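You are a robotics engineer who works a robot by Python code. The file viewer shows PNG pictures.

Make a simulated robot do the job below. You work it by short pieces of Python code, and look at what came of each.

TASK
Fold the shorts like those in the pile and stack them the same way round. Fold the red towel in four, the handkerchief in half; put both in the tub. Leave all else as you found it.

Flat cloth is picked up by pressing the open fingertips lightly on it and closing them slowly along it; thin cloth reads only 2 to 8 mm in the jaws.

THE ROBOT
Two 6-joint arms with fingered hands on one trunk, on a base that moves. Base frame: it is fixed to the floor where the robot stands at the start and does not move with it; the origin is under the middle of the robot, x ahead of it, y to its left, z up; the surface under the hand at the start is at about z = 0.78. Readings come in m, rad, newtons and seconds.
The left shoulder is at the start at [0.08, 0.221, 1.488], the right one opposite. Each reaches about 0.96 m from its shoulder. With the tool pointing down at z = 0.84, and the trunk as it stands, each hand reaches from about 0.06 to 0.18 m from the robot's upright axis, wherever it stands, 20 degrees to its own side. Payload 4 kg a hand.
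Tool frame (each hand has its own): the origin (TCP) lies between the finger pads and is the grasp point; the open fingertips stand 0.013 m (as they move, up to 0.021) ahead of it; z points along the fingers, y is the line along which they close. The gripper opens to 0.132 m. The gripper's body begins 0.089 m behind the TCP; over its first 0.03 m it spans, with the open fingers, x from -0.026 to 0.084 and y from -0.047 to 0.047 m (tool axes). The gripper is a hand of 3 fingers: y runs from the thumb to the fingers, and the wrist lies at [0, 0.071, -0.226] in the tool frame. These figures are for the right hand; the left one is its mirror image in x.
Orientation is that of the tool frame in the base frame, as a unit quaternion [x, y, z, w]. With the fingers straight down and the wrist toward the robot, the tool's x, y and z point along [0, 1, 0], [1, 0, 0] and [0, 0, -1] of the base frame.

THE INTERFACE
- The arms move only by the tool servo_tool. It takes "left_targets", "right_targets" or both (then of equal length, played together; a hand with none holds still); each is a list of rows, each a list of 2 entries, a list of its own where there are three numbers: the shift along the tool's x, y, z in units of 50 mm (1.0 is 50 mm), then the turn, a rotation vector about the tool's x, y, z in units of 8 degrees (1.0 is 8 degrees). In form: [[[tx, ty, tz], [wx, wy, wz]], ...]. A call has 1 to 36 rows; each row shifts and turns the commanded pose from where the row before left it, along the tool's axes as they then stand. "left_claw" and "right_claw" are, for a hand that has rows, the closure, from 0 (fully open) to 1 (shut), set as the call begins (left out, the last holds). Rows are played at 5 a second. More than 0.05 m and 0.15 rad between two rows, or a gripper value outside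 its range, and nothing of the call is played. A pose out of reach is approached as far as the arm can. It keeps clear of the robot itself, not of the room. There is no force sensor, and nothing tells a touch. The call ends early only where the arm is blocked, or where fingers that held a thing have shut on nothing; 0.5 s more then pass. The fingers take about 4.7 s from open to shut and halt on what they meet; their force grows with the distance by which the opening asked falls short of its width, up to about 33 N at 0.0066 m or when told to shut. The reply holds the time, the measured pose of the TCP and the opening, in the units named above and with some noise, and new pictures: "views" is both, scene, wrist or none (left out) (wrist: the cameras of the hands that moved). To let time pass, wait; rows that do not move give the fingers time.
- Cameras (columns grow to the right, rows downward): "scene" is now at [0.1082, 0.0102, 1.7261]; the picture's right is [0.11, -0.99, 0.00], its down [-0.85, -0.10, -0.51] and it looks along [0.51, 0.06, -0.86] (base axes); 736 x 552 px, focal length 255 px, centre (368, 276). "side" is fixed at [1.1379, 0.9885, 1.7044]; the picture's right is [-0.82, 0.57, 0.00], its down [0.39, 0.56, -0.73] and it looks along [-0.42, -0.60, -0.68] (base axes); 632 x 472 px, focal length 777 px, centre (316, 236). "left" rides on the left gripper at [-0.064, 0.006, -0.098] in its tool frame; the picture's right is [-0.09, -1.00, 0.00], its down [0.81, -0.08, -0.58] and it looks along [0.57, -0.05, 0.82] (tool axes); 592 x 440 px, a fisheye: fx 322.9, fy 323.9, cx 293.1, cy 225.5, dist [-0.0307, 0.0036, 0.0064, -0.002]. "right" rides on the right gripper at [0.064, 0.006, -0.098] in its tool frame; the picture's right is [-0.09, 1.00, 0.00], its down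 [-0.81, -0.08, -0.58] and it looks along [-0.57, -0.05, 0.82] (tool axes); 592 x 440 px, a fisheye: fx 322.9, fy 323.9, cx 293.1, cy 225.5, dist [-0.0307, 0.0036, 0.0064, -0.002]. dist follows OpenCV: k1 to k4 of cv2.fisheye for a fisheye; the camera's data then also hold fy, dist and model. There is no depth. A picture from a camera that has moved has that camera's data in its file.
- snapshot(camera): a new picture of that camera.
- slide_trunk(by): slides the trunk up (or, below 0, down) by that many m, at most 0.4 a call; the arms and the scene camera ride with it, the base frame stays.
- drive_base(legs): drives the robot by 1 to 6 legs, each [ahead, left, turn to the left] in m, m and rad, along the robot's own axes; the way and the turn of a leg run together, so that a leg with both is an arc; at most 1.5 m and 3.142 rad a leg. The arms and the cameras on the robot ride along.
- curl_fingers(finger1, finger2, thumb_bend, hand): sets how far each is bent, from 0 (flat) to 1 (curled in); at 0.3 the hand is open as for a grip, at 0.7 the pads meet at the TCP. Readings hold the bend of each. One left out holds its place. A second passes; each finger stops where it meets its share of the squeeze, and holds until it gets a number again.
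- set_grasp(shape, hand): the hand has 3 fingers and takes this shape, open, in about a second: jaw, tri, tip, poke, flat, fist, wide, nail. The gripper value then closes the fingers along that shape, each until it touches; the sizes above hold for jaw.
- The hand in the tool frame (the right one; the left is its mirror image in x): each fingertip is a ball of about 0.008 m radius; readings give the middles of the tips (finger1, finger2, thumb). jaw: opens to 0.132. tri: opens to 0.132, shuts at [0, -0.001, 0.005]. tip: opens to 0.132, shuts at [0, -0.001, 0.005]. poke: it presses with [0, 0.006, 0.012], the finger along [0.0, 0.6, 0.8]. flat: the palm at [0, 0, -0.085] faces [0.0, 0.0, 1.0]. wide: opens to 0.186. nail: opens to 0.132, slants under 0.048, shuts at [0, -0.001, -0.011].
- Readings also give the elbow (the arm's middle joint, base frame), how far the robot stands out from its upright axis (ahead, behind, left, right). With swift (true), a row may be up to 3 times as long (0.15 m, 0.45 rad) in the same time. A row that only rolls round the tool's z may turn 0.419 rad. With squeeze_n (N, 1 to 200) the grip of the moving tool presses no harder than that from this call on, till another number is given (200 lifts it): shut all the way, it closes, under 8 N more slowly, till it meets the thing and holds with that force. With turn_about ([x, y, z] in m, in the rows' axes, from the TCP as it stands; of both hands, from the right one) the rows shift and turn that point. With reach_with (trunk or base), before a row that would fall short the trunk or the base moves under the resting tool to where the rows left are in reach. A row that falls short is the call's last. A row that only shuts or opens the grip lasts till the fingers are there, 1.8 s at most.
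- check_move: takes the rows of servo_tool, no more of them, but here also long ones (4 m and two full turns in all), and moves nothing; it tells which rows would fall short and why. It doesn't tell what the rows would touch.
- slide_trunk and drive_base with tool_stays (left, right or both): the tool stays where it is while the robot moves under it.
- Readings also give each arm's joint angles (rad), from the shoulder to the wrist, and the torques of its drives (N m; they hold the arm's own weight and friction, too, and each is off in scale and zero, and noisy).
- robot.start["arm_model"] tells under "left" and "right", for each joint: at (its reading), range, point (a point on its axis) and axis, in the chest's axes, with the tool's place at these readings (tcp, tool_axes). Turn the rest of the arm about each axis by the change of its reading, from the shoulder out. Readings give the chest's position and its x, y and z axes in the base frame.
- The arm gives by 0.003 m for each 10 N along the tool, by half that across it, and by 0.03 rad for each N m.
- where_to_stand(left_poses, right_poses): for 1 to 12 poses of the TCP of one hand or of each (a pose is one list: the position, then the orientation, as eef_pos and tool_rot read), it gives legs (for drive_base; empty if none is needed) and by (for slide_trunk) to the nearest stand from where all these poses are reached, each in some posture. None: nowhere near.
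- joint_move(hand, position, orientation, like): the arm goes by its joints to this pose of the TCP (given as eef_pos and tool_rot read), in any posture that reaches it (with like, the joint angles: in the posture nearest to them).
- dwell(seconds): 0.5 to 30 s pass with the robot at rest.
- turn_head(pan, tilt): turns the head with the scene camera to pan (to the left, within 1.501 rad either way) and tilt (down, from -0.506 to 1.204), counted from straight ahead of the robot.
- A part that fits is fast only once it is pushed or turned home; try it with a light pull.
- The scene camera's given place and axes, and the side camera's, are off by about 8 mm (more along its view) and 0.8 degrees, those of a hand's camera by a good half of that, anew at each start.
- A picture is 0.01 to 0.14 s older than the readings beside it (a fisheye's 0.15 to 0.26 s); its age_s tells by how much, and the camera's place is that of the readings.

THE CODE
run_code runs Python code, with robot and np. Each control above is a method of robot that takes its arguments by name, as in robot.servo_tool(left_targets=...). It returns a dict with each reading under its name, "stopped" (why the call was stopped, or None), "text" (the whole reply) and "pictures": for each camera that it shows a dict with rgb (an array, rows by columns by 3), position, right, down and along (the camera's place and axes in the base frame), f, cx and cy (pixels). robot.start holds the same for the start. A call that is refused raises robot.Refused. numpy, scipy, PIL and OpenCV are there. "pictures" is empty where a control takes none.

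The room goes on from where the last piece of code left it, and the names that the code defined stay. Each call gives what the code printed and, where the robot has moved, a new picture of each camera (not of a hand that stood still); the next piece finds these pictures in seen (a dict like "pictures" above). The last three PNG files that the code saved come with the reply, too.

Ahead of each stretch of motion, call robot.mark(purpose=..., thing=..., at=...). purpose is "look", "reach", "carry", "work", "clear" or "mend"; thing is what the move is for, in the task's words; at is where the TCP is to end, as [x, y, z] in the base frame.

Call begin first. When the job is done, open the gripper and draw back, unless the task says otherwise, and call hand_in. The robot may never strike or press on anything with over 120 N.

Request:
begin()

```text
The code runs in /workdir/runs/start0.
t: 0.0
left_eef_pos: [0.4421, 0.5937, 0.8876]
left_tool_rot: [0.707, 0.707, -0.001, 0.001]
left_opening: 0.132
left_shape: jaw
left_bend: [0.3, 0.3, 0.3]
left_fingertips: [[-0.0126, 0.0735, 0.0055], [0.0121, 0.0739, 0.0052], [-0.0004, -0.0752, 0.0042]]
left_joint angles: [0.714, 0.564, 0.0, 0.897, -0.475, -1.979, -0.787]
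left_joint torques: [2.14, 24.04, 0.22, 4.82, -0.2, -0.33, 0.11]
left_elbow: [0.256, 0.373, 1.191]
right_eef_pos: [0.6137, -0.1709, 0.8887]
right_tool_rot: [0.707, 0.707, 0.0, 0.0]
right_opening: 0.132
right_shape: jaw
right_bend: [0.3, 0.3, 0.3]
right_fingertips: [[0.0121, 0.0742, 0.0046], [-0.012, 0.0737, 0.0053], [0.0004, -0.0749, 0.0041]]
right_joint angles: [-0.082, 0.737, 0.0, 0.592, 0.058, -2.021, 0.087]
right_joint torques: [0.37, 19.06, -0.59, 7.01, -0.07, -0.49, -0.1]
right_elbow: [0.359, -0.198, 1.235]
trunk travel left (down, up): [-0.74, 0.1]
robot x, y, heading: [-0.0017, -0.0031, 0.002]
stands out: [0.74, 0.29, 0.65, 0.3]
chest position: [0.0047, 0.0017, 1.4875]
chest axes: [[1.0, 0.0, -0.0032], [0.0, 1.0, -0.0011], [0.0032, 0.0011, 1.0]]
head pan, tilt: [0.113, 1.03]
at 0 s; pictures: scene, right, left, side
```

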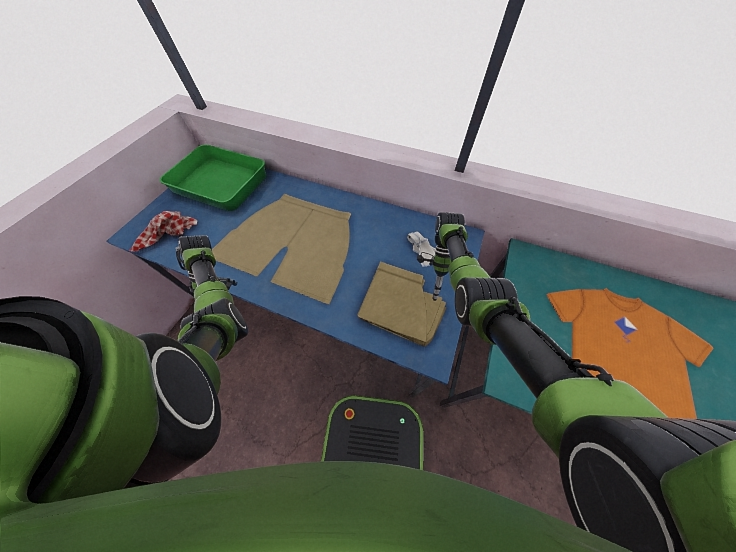

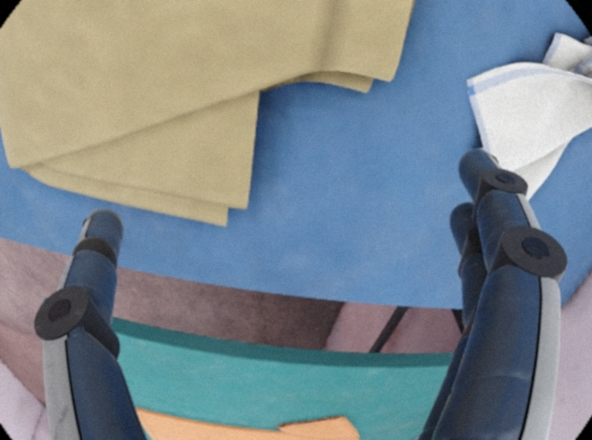

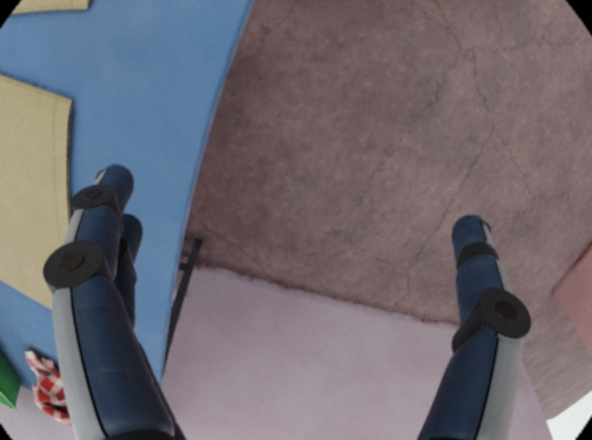

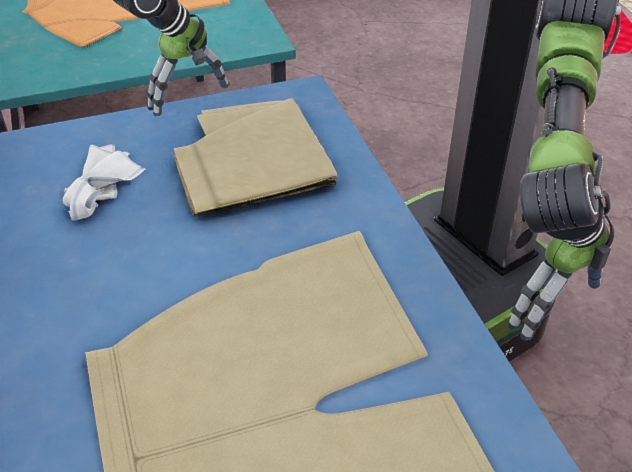

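```python
import numpy as np, cv2, json
from PIL import Image
S=robot.start
print(S.keys())
for k,v in S['pictures'].items():
    print(k,{a:b for a,b in v.items() if a!='rgb'})
print(S['arm_model'])
def save(img,name,scale=1,box=None):
    im=Image.fromarray(np.asarray(img).astype(np.uint8))
    if box: im=im.crop(box)
    im=im.resize((int(im.width*scale),int(im.height*scale)),Image.LANCZOS)
    im.save(name)
save(S['pictures']['scene']['rgb'],'a.png',3.5,(90,120,510,400))
save(S['pictures']['side']['rgb'],'b.png',4,(40,70,360,250))
save(S['pictures']['right']['rgb'],'c.png',2)
```

```text
dict_keys(['stopped', 'text', 't', 'left_eef_pos', 'left_tool_rot', 'left_opening', 'left_shape', 'left_bend', 'left_fingertips', 'left_joint angles', 'left_joint torques', 'left_elbow', 'right_eef_pos', 'right_tool_rot', 'right_opening', 'right_shape', 'right_bend', 'right_fingertips', 'right_joint angles', 'right_joint torques', 'right_elbow', 'trunk travel left (down, up)', 'robot x, y, heading', 'stands out', 'chest position', 'chest axes', 'head pan, tilt', 'pictures', 'arm_model'])
scene {'position': array([0.1082, 0.0102, 1.7261]), 'right': array([ 1.132e-01, -9.936e-01,  8.000e-04]), 'down': array([-0.8533, -0.0976, -0.5122]), 'along': array([ 0.509 ,  0.0573, -0.8589]), 'f': 255.2, 'cx': 368.0, 'cy': 276.0, 'age_s': 0.019}
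right {'position': array([ 0.6195, -0.1065,  0.9868]), 'right': array([ 0.9957, -0.0921, -0.002 ]), 'down': array([-0.0742, -0.8147,  0.5751]), 'along': array([-0.0546, -0.5725, -0.8181]), 'f': 322.9, 'cx': 293.1, 'cy': 225.5, 'fy': 323.9, 'dist': array([-0.0307,  0.0036,  0.0064, -0.002 ]), 'model': 'fisheye', 'age_s': 0.221}
left {'position': array([0.4484, 0.5309, 0.9856]), 'right': array([-0.9956, -0.0934,  0.0025]), 'down': array([-0.0749,  0.8145,  0.5753]), 'along': array([-0.0558,  0.5726, -0.8179]), 'f': 322.9, 'cx': 293.1, 'cy': 225.5, 'fy': 323.9, 'dist': array([-0.0307,  0.0036,  0.0064, -0.002 ]), 'model': 'fisheye', 'age_s': 0.23}
side {'position': array([1.1379, 0.9885, 1.7044]), 'right': array([-0.8194,  0.5732,  0.    ]), 'down': array([ 0.3911,  0.5591, -0.731 ]), 'along': array([-0.419 , -0.599 , -0.6824]), 'f': 776.8, 'cx': 316.0, 'cy': 236.0, 'age_s': 0.024}
{'left': {'at': [0.71367, 0.56357, 0.0, 0.89692, -0.47456, -1.97938, -0.78749], 'range': [[-1.8675, 1.8675], [-1.15192, 2.16421], [0.0, 0.0], [0.03491, 2.56563], [-2.86234, 2.86234], [-2.00713, 2.00713], [-3.00197, 3.00197]], 'point': [[0.075, 0.219, 0.1042], [0.0753, 0.2191, 0.0006], [0.121, 0.2586, -0.0943], [0.2519, 0.3716, -0.2954], [0.3311, 0.4401, -0.3448], [0.506, 0.5915, -0.3697], [0.4613, 0.5915, -0.4236]], 'axis': [[-0.0032, -0.0011, 1.0], [0.6546, -0.756, 0.0012], [0.0, 0.0, 0.0], [0.6546, -0.756, 0.0012], [-0.7517, -0.6508, 0.1071], [0.5457, -0.7049, -0.4532], [0.6386, -0.0004, 0.7696]], 'slides': [False, False, False, False, False, False, False], 'tcp': [0.4365, 0.5917, -0.5957], 'tool_axes': [[-0.0006, 1.0, 0.001], [1.0, 0.0006, 0.0055], [0.0055, 0.001, -1.0]]}, 'right': {'at': [-0.08116, 0.7367, 0.0, 0.59132, 0.05777, -2.02092, 0.08692], 'range': [[-1.8675, 1.8675], [-1.15192, 2.16421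], [0.0, 0.0], [0.03491, 2.56563], [-2.86234, 2.86234], [-2.00713, 2.00713], [-3.00197, 3.00197]], 'point': [[0.075, -0.2226, 0.1037], [0.0753, -0.2225, 0.0001], [0.1509, -0.2163, -0.083], [0.3552, -0.1995, -0.2512], [0.4522, -0.1916, -0.3141], [0.6774, -0.1732, -0.3692], [0.6327, -0.1731, -0.4231]], 'axis': [[0.0032, 0.0011, -1.0], [0.0811, -0.9967, -0.0009], [0.0, 0.0, 0.0], [0.0811, -0.9967, -0.0009], [0.9682, 0.079, -0.2372], [0.0673, -0.9961, -0.0569], [-0.6381, 0.0009, -0.7699]], 'slides': [False, False, False, False, False, False, False], 'tcp': [0.608, -0.1729, -0.5953], 'tool_axes': [[-0.0004, 1.0, 0.0015], [1.0, 0.0004, 0.0061], [0.0061, 0.0015, -1.0]]}}
at 0 s; pictures: a.png, b.png, c.png
```

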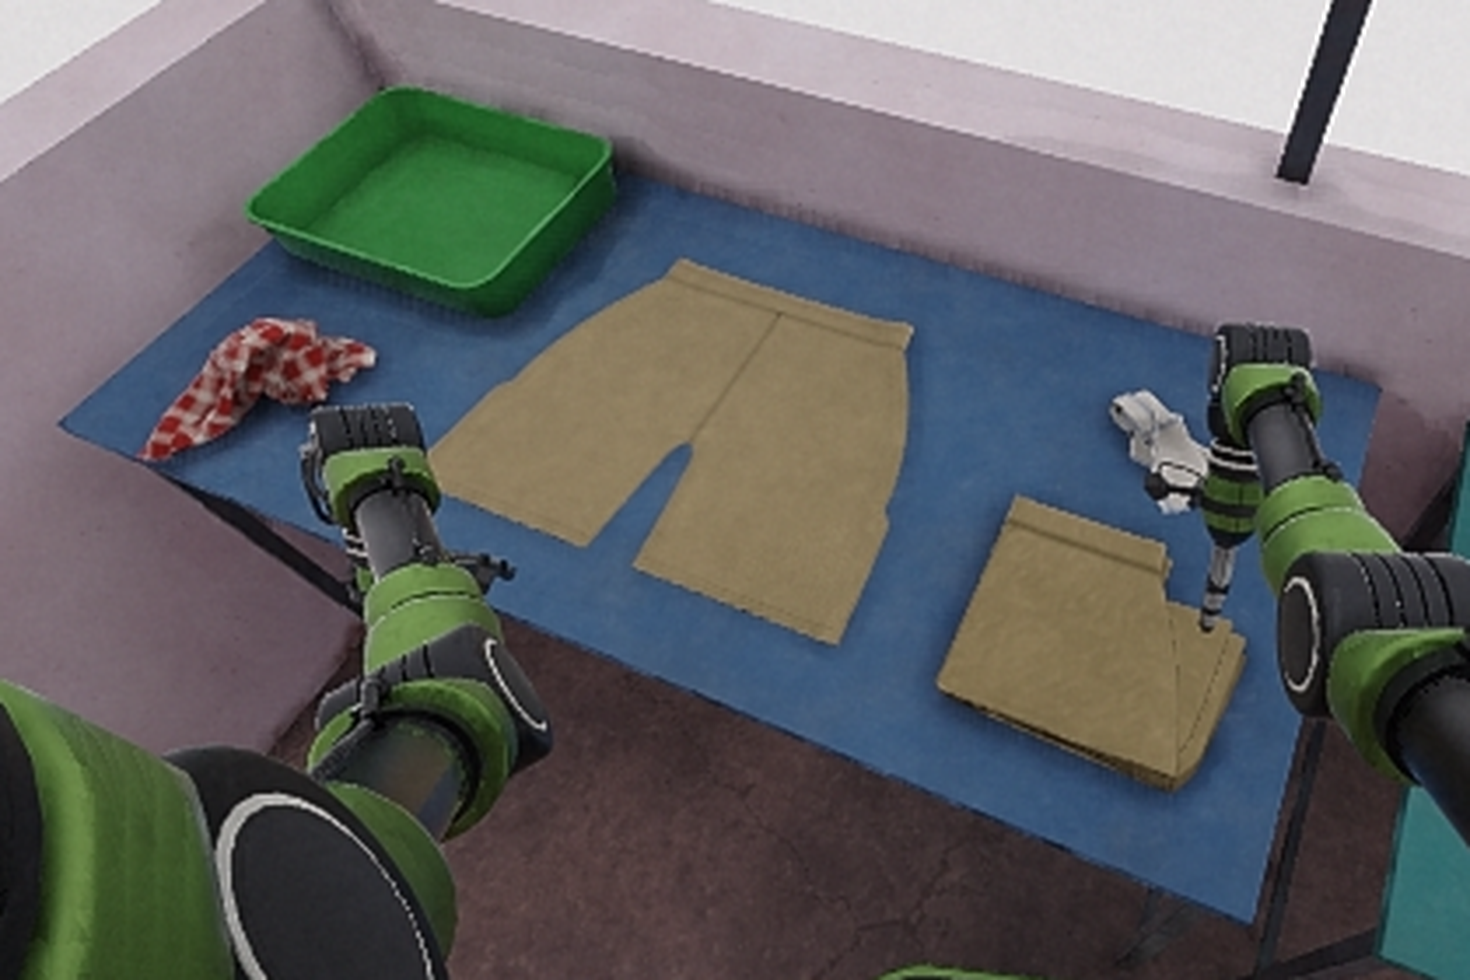

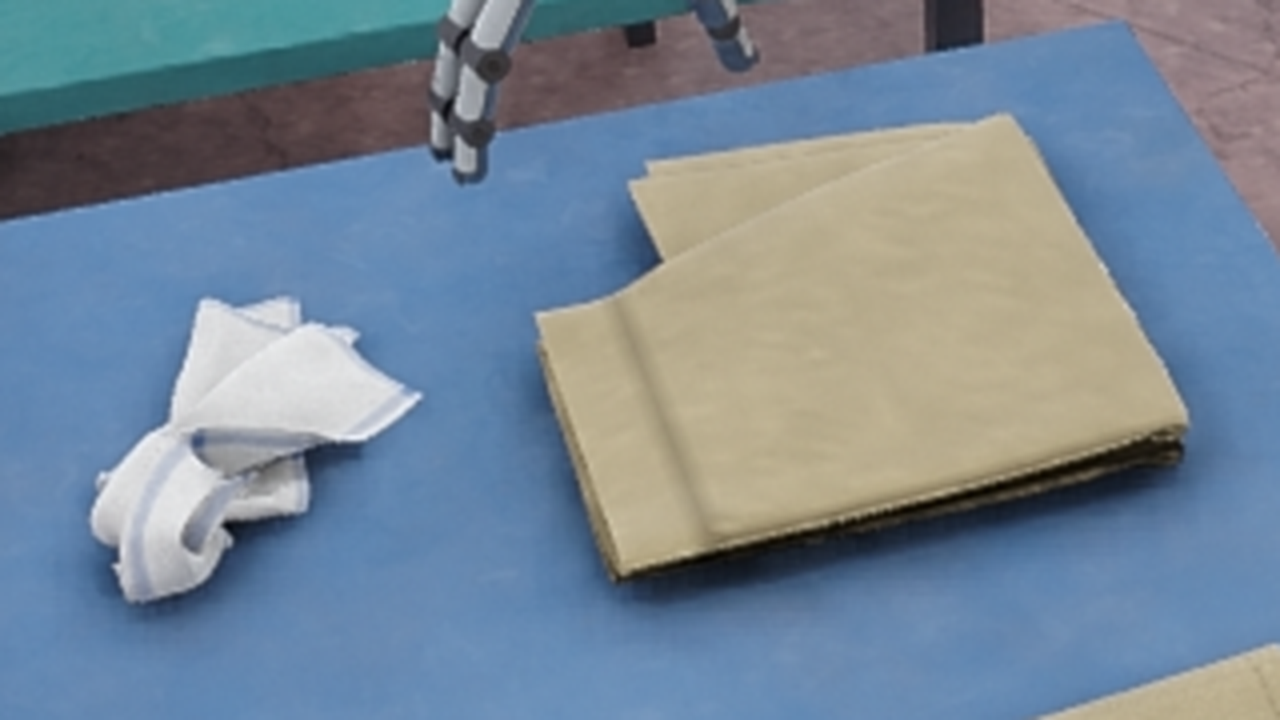

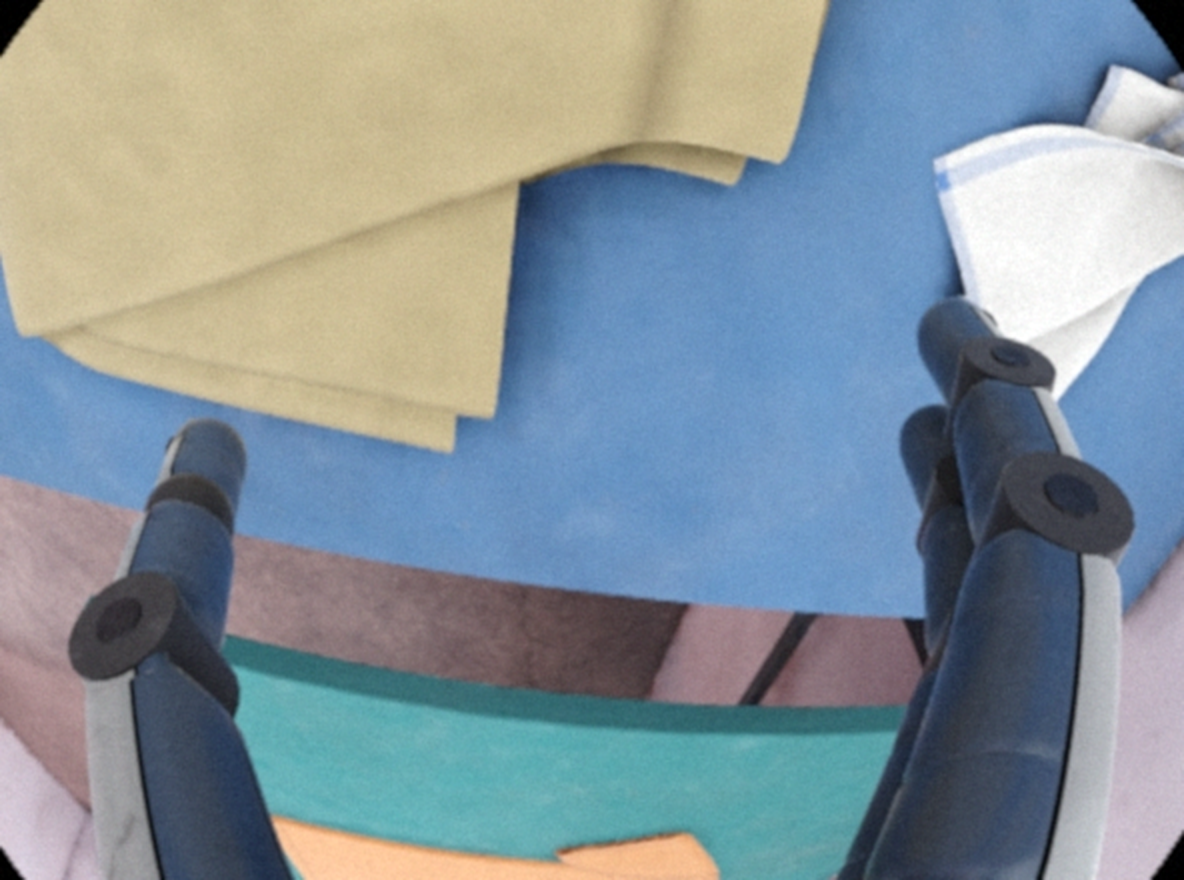

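```python
from scipy.spatial.transform import Rotation as Rot
def ray(c,u,v):
    u=np.atleast_1d(np.asarray(u,float)); v=np.atleast_1d(np.asarray(v,float))
    if c.get('model')=='fisheye':
        K=np.array([[c['f'],0,c['cx']],[0,c['fy'],c['cy']],[0,0,1]])
        p=cv2.fisheye.undistortPoints(np.stack([u,v],-1).reshape(-1,1,2),K,np.array(c['dist'],float)).reshape(-1,2)
        x,y=p[:,0],p[:,1]
    else:
        x=(u-c['cx'])/c['f']; y=(v-c['cy'])/c['f']
    d=x[:,None]*np.array(c['right'])+y[:,None]*np.array(c['down'])+np.array(c['along'])
    return d/np.linalg.norm(d,axis=1,keepdims=True)
def px2w(c,u,v,z=0.78):
    d=ray(c,u,v); p=np.array(c['position'])
    t=(z-p[2])/d[:,2]
    return np.squeeze(p+t[:,None]*d)
def w2px(c,P):
    P=np.asarray(P,float); sh=P.shape[:-1]; Q=P.reshape(-1,3)-np.array(c['position'])
    x=Q@np.array(c['right']); y=Q@np.array(c['down']); z=Q@np.array(c['along'])
    if c.get('model')=='fisheye':
        r=np.hypot(x,y); th=np.arctan2(r,z); k=c['dist']
        td=th*(1+k[0]*th**2+k[1]*th**4+k[2]*th**6+k[3]*th**8)
        u=c['cx']+c['f']*td*x/np.maximum(r,1e-9); v=c['cy']+c['fy']*td*y/np.maximum(r,1e-9)
        u[th>1.3]=-1e4
    else:
        u=c['cx']+c['f']*x/z; v=c['cy']+c['f']*y/z; u[z<=0]=-1e4
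    return np.stack([u,v],-1).reshape(sh+(2,))
def tri(obs):
    A=np.zeros((3,3)); b=np.zeros(3); L=[]
    for c,u,v in obs:
        d=ray(c,u,v)[0]; M=np.eye(3)-np.outer(d,d); A+=M; b+=M@np.array(c['position']); L.append((M,np.array(c['position'])))
    p=np.linalg.solve(A,b)
    return p,[np.linalg.norm(M@(p-o)) for M,o in L]
def ortho(c,xr,yr,z=0.78,res=0.001,name=None,grid=0.05,marks=None):
    # up = +x, left = +y
    xs=np.arange(xr[1],xr[0],-res); ys=np.arange(yr[1],yr[0],-res)
    X,Y=np.meshgrid(xs,ys,indexing='ij')
    uv=w2px(c,np.stack([X,Y,np.full_like(X,z)],-1)).astype(np.float32)
    im=cv2.remap(np.ascontiguousarray(c['rgb']).astype(np.uint8),uv[...,0],uv[...,1],cv2.INTER_CUBIC)
    if grid:
        o=im.copy()
        for x in np.arange(np.ceil(xr[0]/grid)*grid,xr[1],grid):
            r=int(round((xr[1]-x)/res)); cv2.line(o,(0,r),(im.shape[1],r),(255,255,255),1)
        for y in np.arange(np.ceil(yr[0]/grid)*grid,yr[1],grid):
            q=int(round((yr[1]-y)/res)); cv2.line(o,(q,0),(q,im.shape[0]),(255,255,255),1)
        im=cv2.addWeighted(im,0.78,o,0.22,0)
        for x in np.arange(np.ceil(xr[0]/grid)*grid,xr[1],grid):
            r=int(round((xr[1]-x)/res)); cv2.putText(im,'%.2f'%x,(2,r-2),0,0.4,(255,255,0),1)
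        for y in np.arange(np.ceil(yr[0]/grid)*grid,yr[1],grid):
            q=int(round((yr[1]-y)/res)); cv2.putText(im,'%.2f'%y,(q+2,12),0,0.4,(255,255,0),1)
    if marks is not None:
        for m in marks:
            cv2.drawMarker(im,(int(round((yr[1]-m[1])/res)),int(round((xr[1]-m[0])/res))),(255,0,255),cv2.MARKER_CROSS,10,1)
    if name: Image.fromarray(im).save(name)
    return im
P0=S['pictures']
ortho(P0['scene'],(0.2,1.4),(-0.45,1.45),res=0.00125,name='a.png',grid=0.1)
ortho(P0['side'],(0.3,1.1),(-0.35,0.8),res=0.001,name='b.png')
ortho(P0['right'],(0.35,0.85),(-0.35,0.05),res=0.0005,name='c.png')
```

```text
at 0 s; pictures: a.png, b.png, c.png
```

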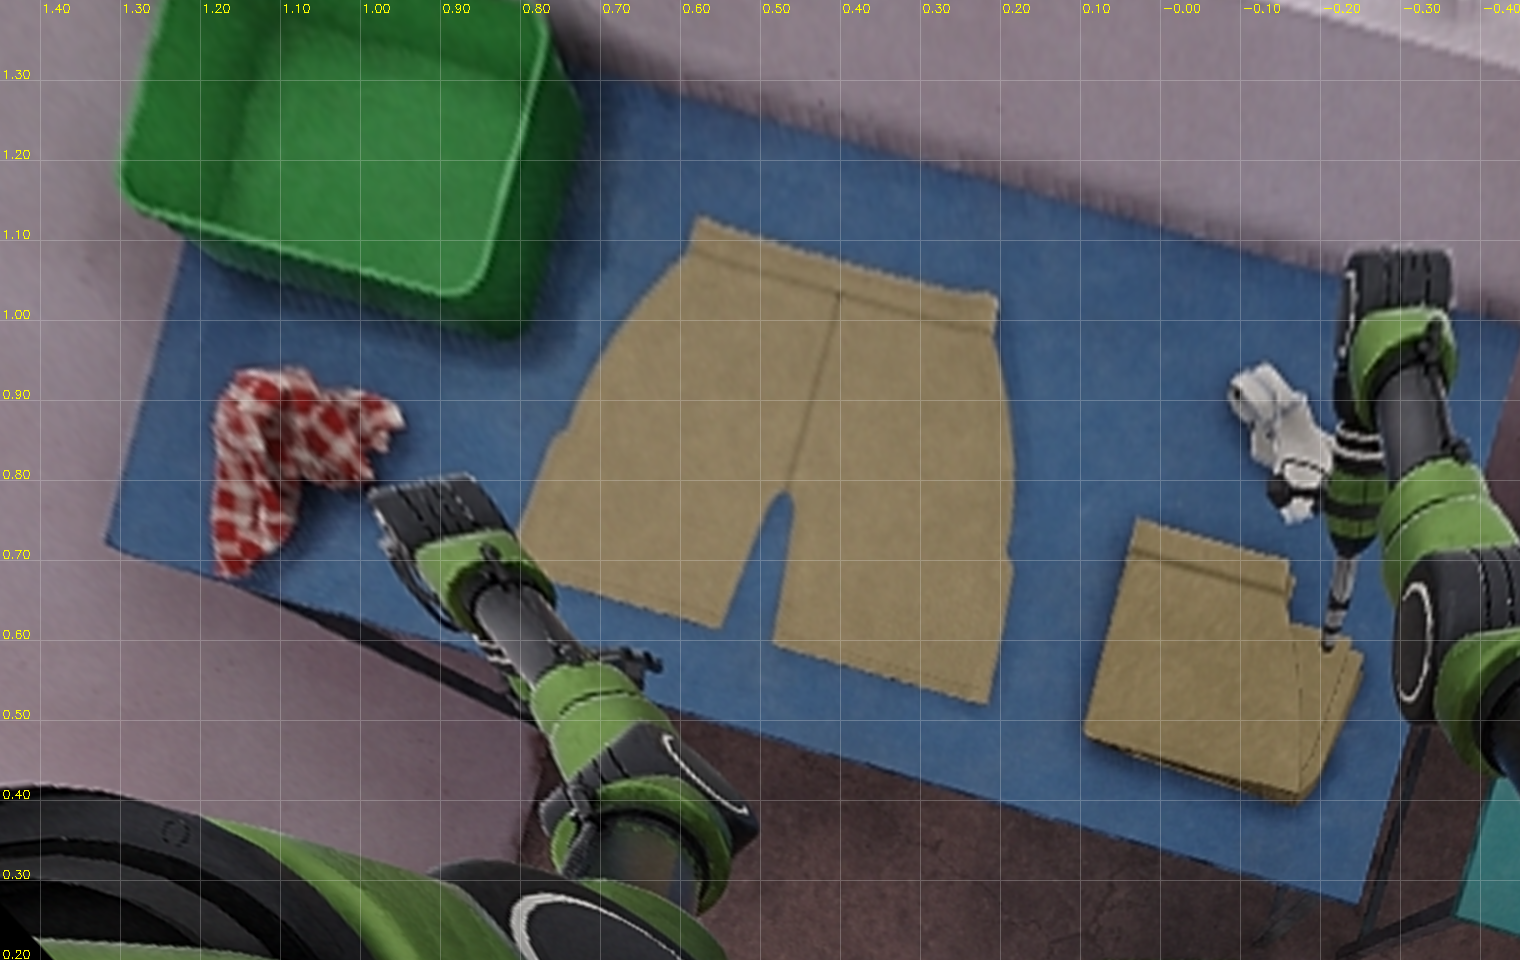

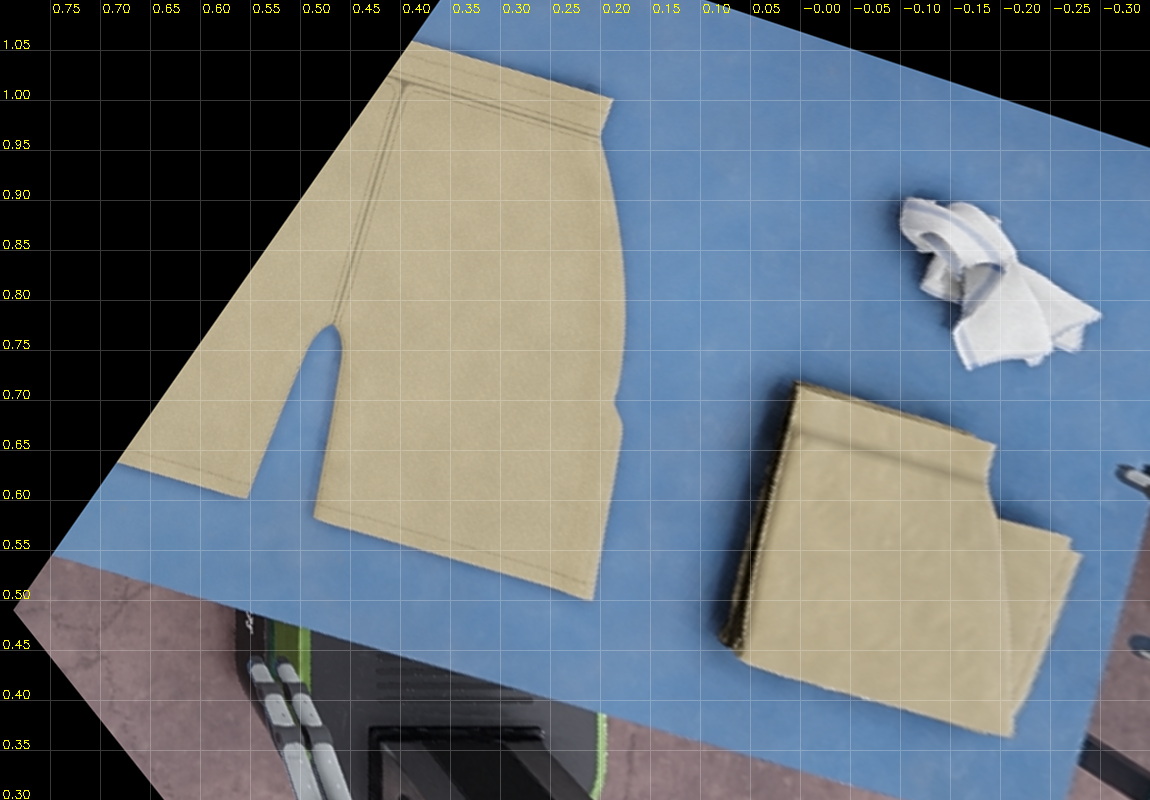

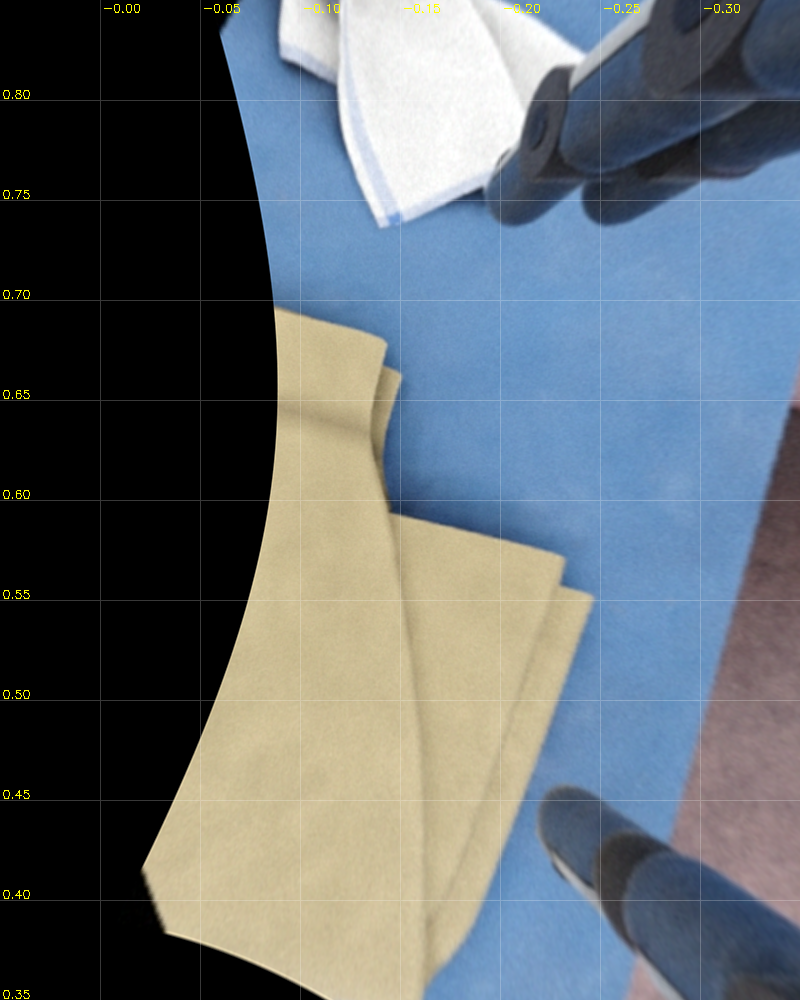

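```python
import time
AM=S['arm_model']
def rotm(a,t):
    a=np.asarray(a,float); a=a/np.linalg.norm(a); K=np.array([[0,-a[2],a[1]],[a[2],0,-a[0]],[-a[1],a[0],0]])
    return np.eye(3)+np.sin(t)*K+(1-np.cos(t))*K@K
JI=[0,1,3,4,5,6]
def fk(h,q,full=False):
    m=AM[h]; R=np.eye(3); p=np.zeros(3); pts=[]; axs=[]
    for j in JI:
        a=np.array(m['axis'][j]); o=np.array(m['point'][j])
        pts.append(R@o+p); axs.append(R@a/np.linalg.norm(a))
        Rj=rotm(a,q[j]-m['at'][j]); p=p+R@(o-Rj@o); R=R@Rj
    T=R@np.array(m['tcp'])+p; Rt=R@np.array(m['tool_axes']).T
    return (T,Rt,np.array(pts),np.array(axs)) if full else (T,Rt)
def ik(h,p,R,q0,it=40):
    q=np.array(q0,float); rg=np.array(AM[h]['range'])
    for _ in range(it):
        T,Rt,pts,axs=fk(h,q,True)
        e=np.r_[p-T,0.3*Rot.from_matrix(R@Rt.T).as_rotvec()]
        if np.linalg.norm(e)<2e-4: break
        J=np.vstack([np.cross(axs,T-pts).T,0.3*axs.T])
        dq=np.linalg.solve(J.T@J+1e-4*np.eye(6),J.T@e)
        dq*=min(1,0.5/np.abs(dq).max())
        q[JI]+=dq; q=np.clip(q,rg[:,0],rg[:,1])
    return q,np.linalg.norm(e)
def Rdown(yaw):
    # tool z down, tool y (thumb->fingers) at heading yaw (deg)
    a=np.radians(yaw); y=np.array([np.cos(a),np.sin(a),0]); z=np.array([0,0,-1.]); return np.stack([np.cross(y,z),y,z],1)
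for h in ['right']:
  for dz in [0,-0.15,-0.25]:
    print('trunk',dz)
    for (x,y) in [(0.3,-0.15),(0.45,-0.15),(0.6,-0.15),(0.7,-0.15),(0.8,-0.15),(0.4,0.1),(0.6,0.1),(0.7,0.1)]:
        ok=[]
        for sgn in (1,-1):
            q=np.array(AM[h]['at'])
            for yaw in range(0,sgn*271,sgn*15):
                q,e=ik(h,np.array([x,y,0.795-1.4875-dz]),Rdown(yaw),q)
                if e<1e-3: ok.append(yaw)
        print(x,y,sorted(set(ok)))
```

```text
trunk 0
0.3 -0.15 [-150, -135, -120, -105, -90, -75, -60, -45, -30, 60, 75, 90, 105, 120, 135, 150, 165, 180]
0.45 -0.15 [-150, -135, -120, -105, -90, -75, -60, -45, -30, -15, 45, 60, 75, 90, 105, 120, 135, 150, 165, 180]
0.6 -0.15 [90, 105, 120, 135, 150, 165, 180]
0.7 -0.15 []
0.8 -0.15 []
0.4 0.1 [-120, -105, -90, -75, -60, -45, -30, -15, 0, 15, 30, 45, 60, 75, 90, 105, 120, 135, 150, 165, 180, 195, 210]
0.6 0.1 [-135, 195]
0.7 0.1 []
trunk -0.15
0.3 -0.15 [-150, -135, -120, -105, -90, -75, 105, 120, 135, 150, 165, 180]
0.45 -0.15 [-150, -135, -120, -105, -90, -75, 105, 120, 135, 150, 165, 180]
0.6 -0.15 [-165, -150, -135, -120, -105, -90, -75, -60, 75, 90, 105, 120, 135, 150, 165, 180]
0.7 -0.15 [-270, -255, -240, -225, -210, -195, -180, 195, 210, 225, 240, 255, 270]
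0.8 -0.15 []
0.4 0.1 [-120, -105, -90, -75, -60, -45, -30, 120, 135, 150, 165, 180, 195, 210]
0.6 0.1 [-255, -240, -225, -210, -195, -180, -165, 225, 240, 255, 270]
0.7 0.1 [-180, -165, -120]
trunk -0.25
0.3 -0.15 [-135, -120, -105, -90, 135, 150, 165]
0.45 -0.15 [-150, -135, -120, -105, -90, 120, 135, 150, 165, 180]
0.6 -0.15 [-150, -135, -120, -105, -90, 105, 120, 135, 150, 165, 180]
0.7 -0.15 [-165, -150, -135, -120, -105, -90, -75, -60, -30, 75, 90, 105, 120, 135, 150, 165]
0.8 -0.15 [-225, -210, -195, 135, 195, 210, 225]
0.4 0.1 [-120, -105, -90, -75, -60, 150, 165, 180, 195, 210]
0.6 0.1 [-135, -120, -105, -90, -75, -60, -45, 45, 225, 240, 255, 270]
0.7 0.1 [-225, -210, -195, -180, -165, 135, 150, 165, 180, 195]
at 0 s; pictures: none, as the robot has not moved
```

```python
def avg(cam,n=6):
    ps=[robot.snapshot(camera=cam)['pictures'][cam] for _ in range(n)]
    c=dict(ps[-1]); c['rgb']=np.mean([p['rgb'] for p in ps],0).astype(np.uint8); return c
sc0=avg('scene'); sd0=avg('side'); r0=avg('right',3); l0=avg('left',3)
def zoom(c,box,s,name,step=10,gamma=1):
    im=Image.fromarray((255*(c['rgb']/255.)**gamma).astype(np.uint8)).crop(box); im=np.array(im.resize((im.width*s,im.height*s),Image.BICUBIC))
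    for u in range((box[0]//step+1)*step,box[2],step):
        x=int((u-box[0]+0.5)*s); cv2.line(im,(x,0),(x,6),(255,255,0),1); cv2.putText(im,str(u),(x-10,18),0,0.35,(255,255,0),1)
    for v in range((box[1]//step+1)*step,box[3],step):
        y=int((v-box[1]+0.5)*s); cv2.line(im,(0,y),(6,y),(255,255,0),1); cv2.putText(im,str(v),(8,y+4),0,0.35,(255,255,0),1)
    Image.fromarray(im).save(name)
zoom(sc0,(345,250,460,355),10,'a.png',gamma=0.7)
zoom(sd0,(160,85,350,230),7,'b.png',gamma=0.6)
zoom(sc0,(120,195,215,265),12,'c.png',gamma=0.7)
```

```text
at 0 s; pictures: a.png, b.png, c.png
```

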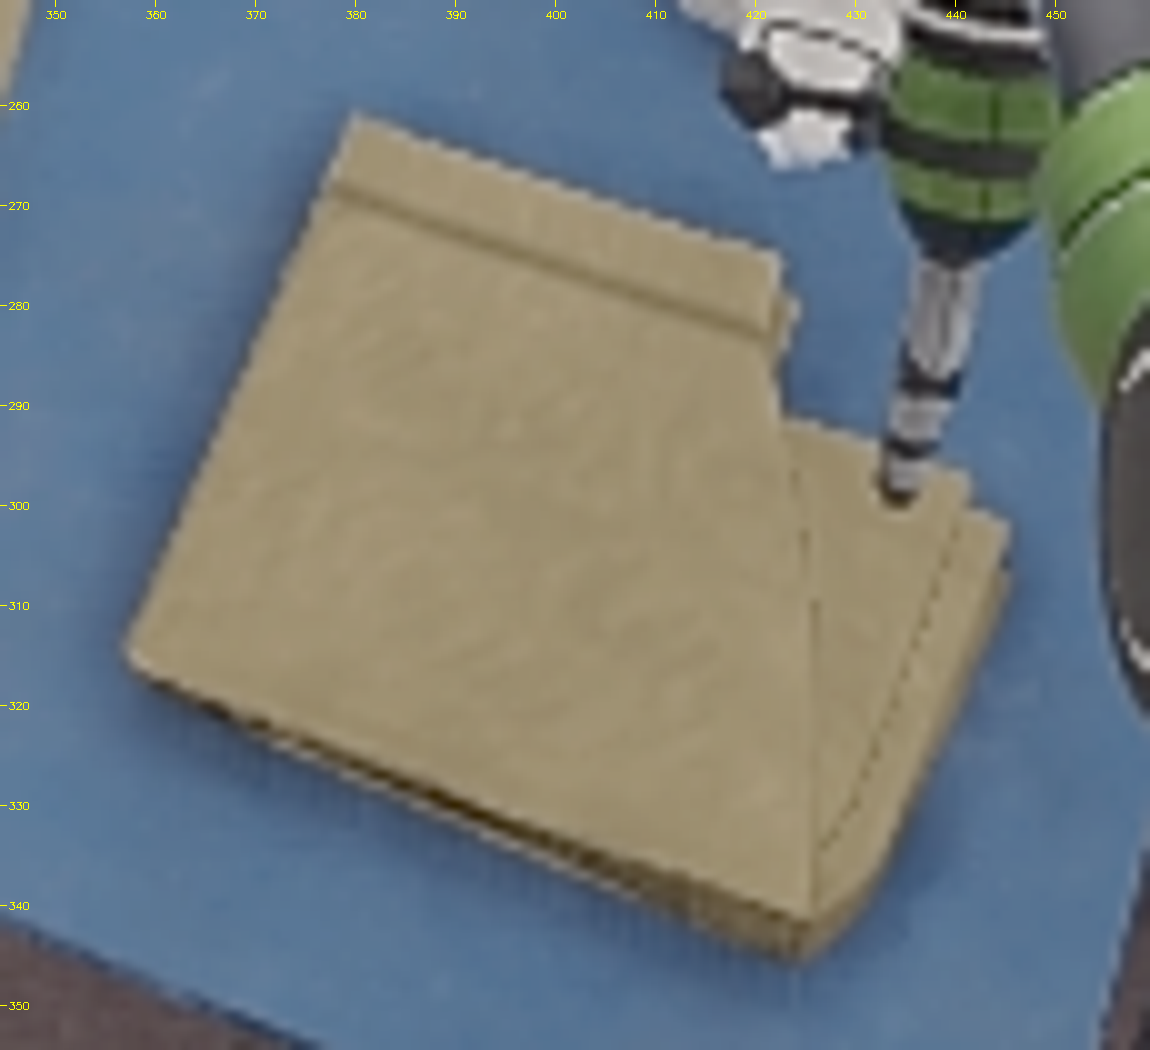

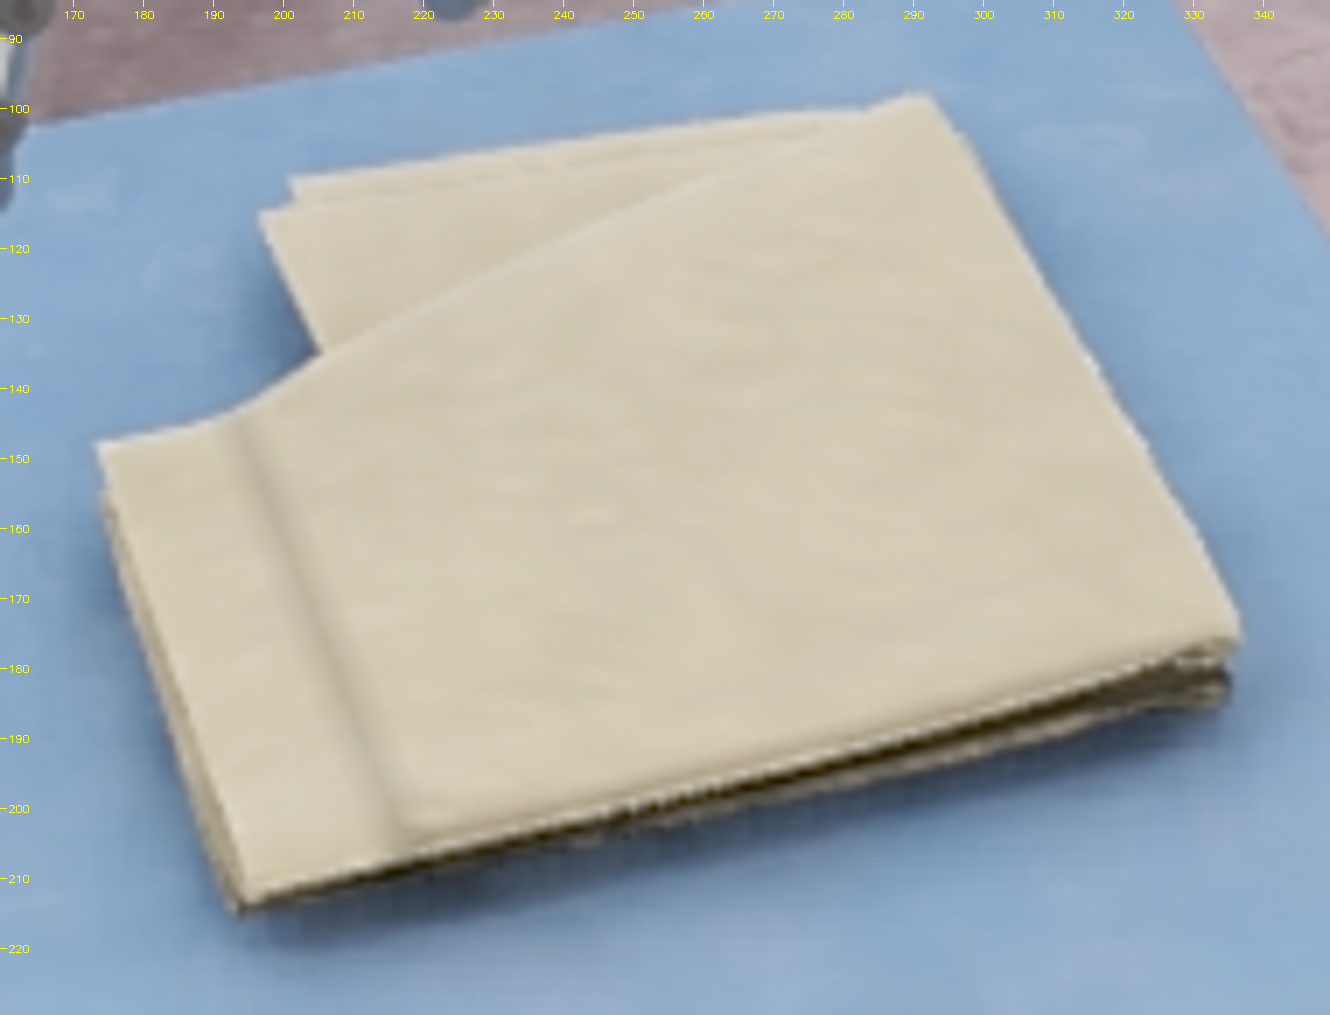

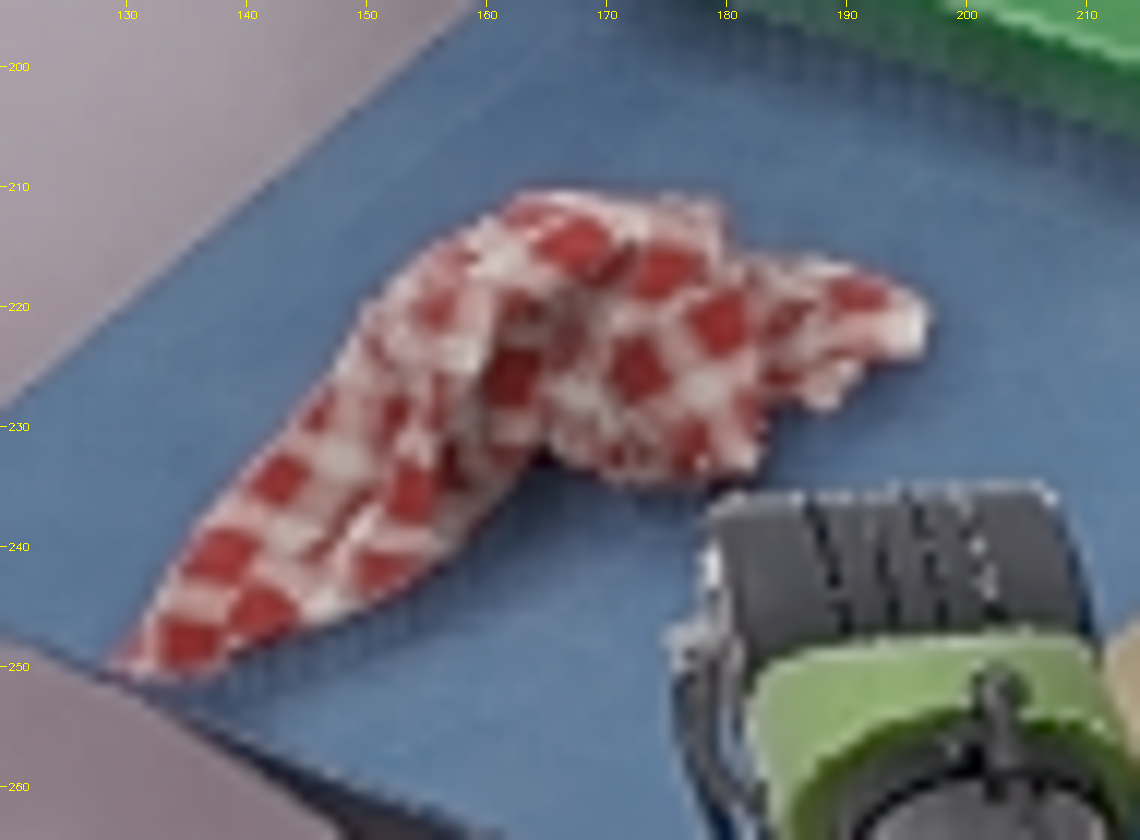

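```python
zoom(sc0,(200,180,470,395),5,'a.png',gamma=0.8)
zoom(sd0,(0,40,632,472),2,'b.png',step=20)
zoom(l0,(0,0,592,440),2,'c.png',step=20)
```

```text
at 0 s; pictures: a.png, b.png, c.png
```

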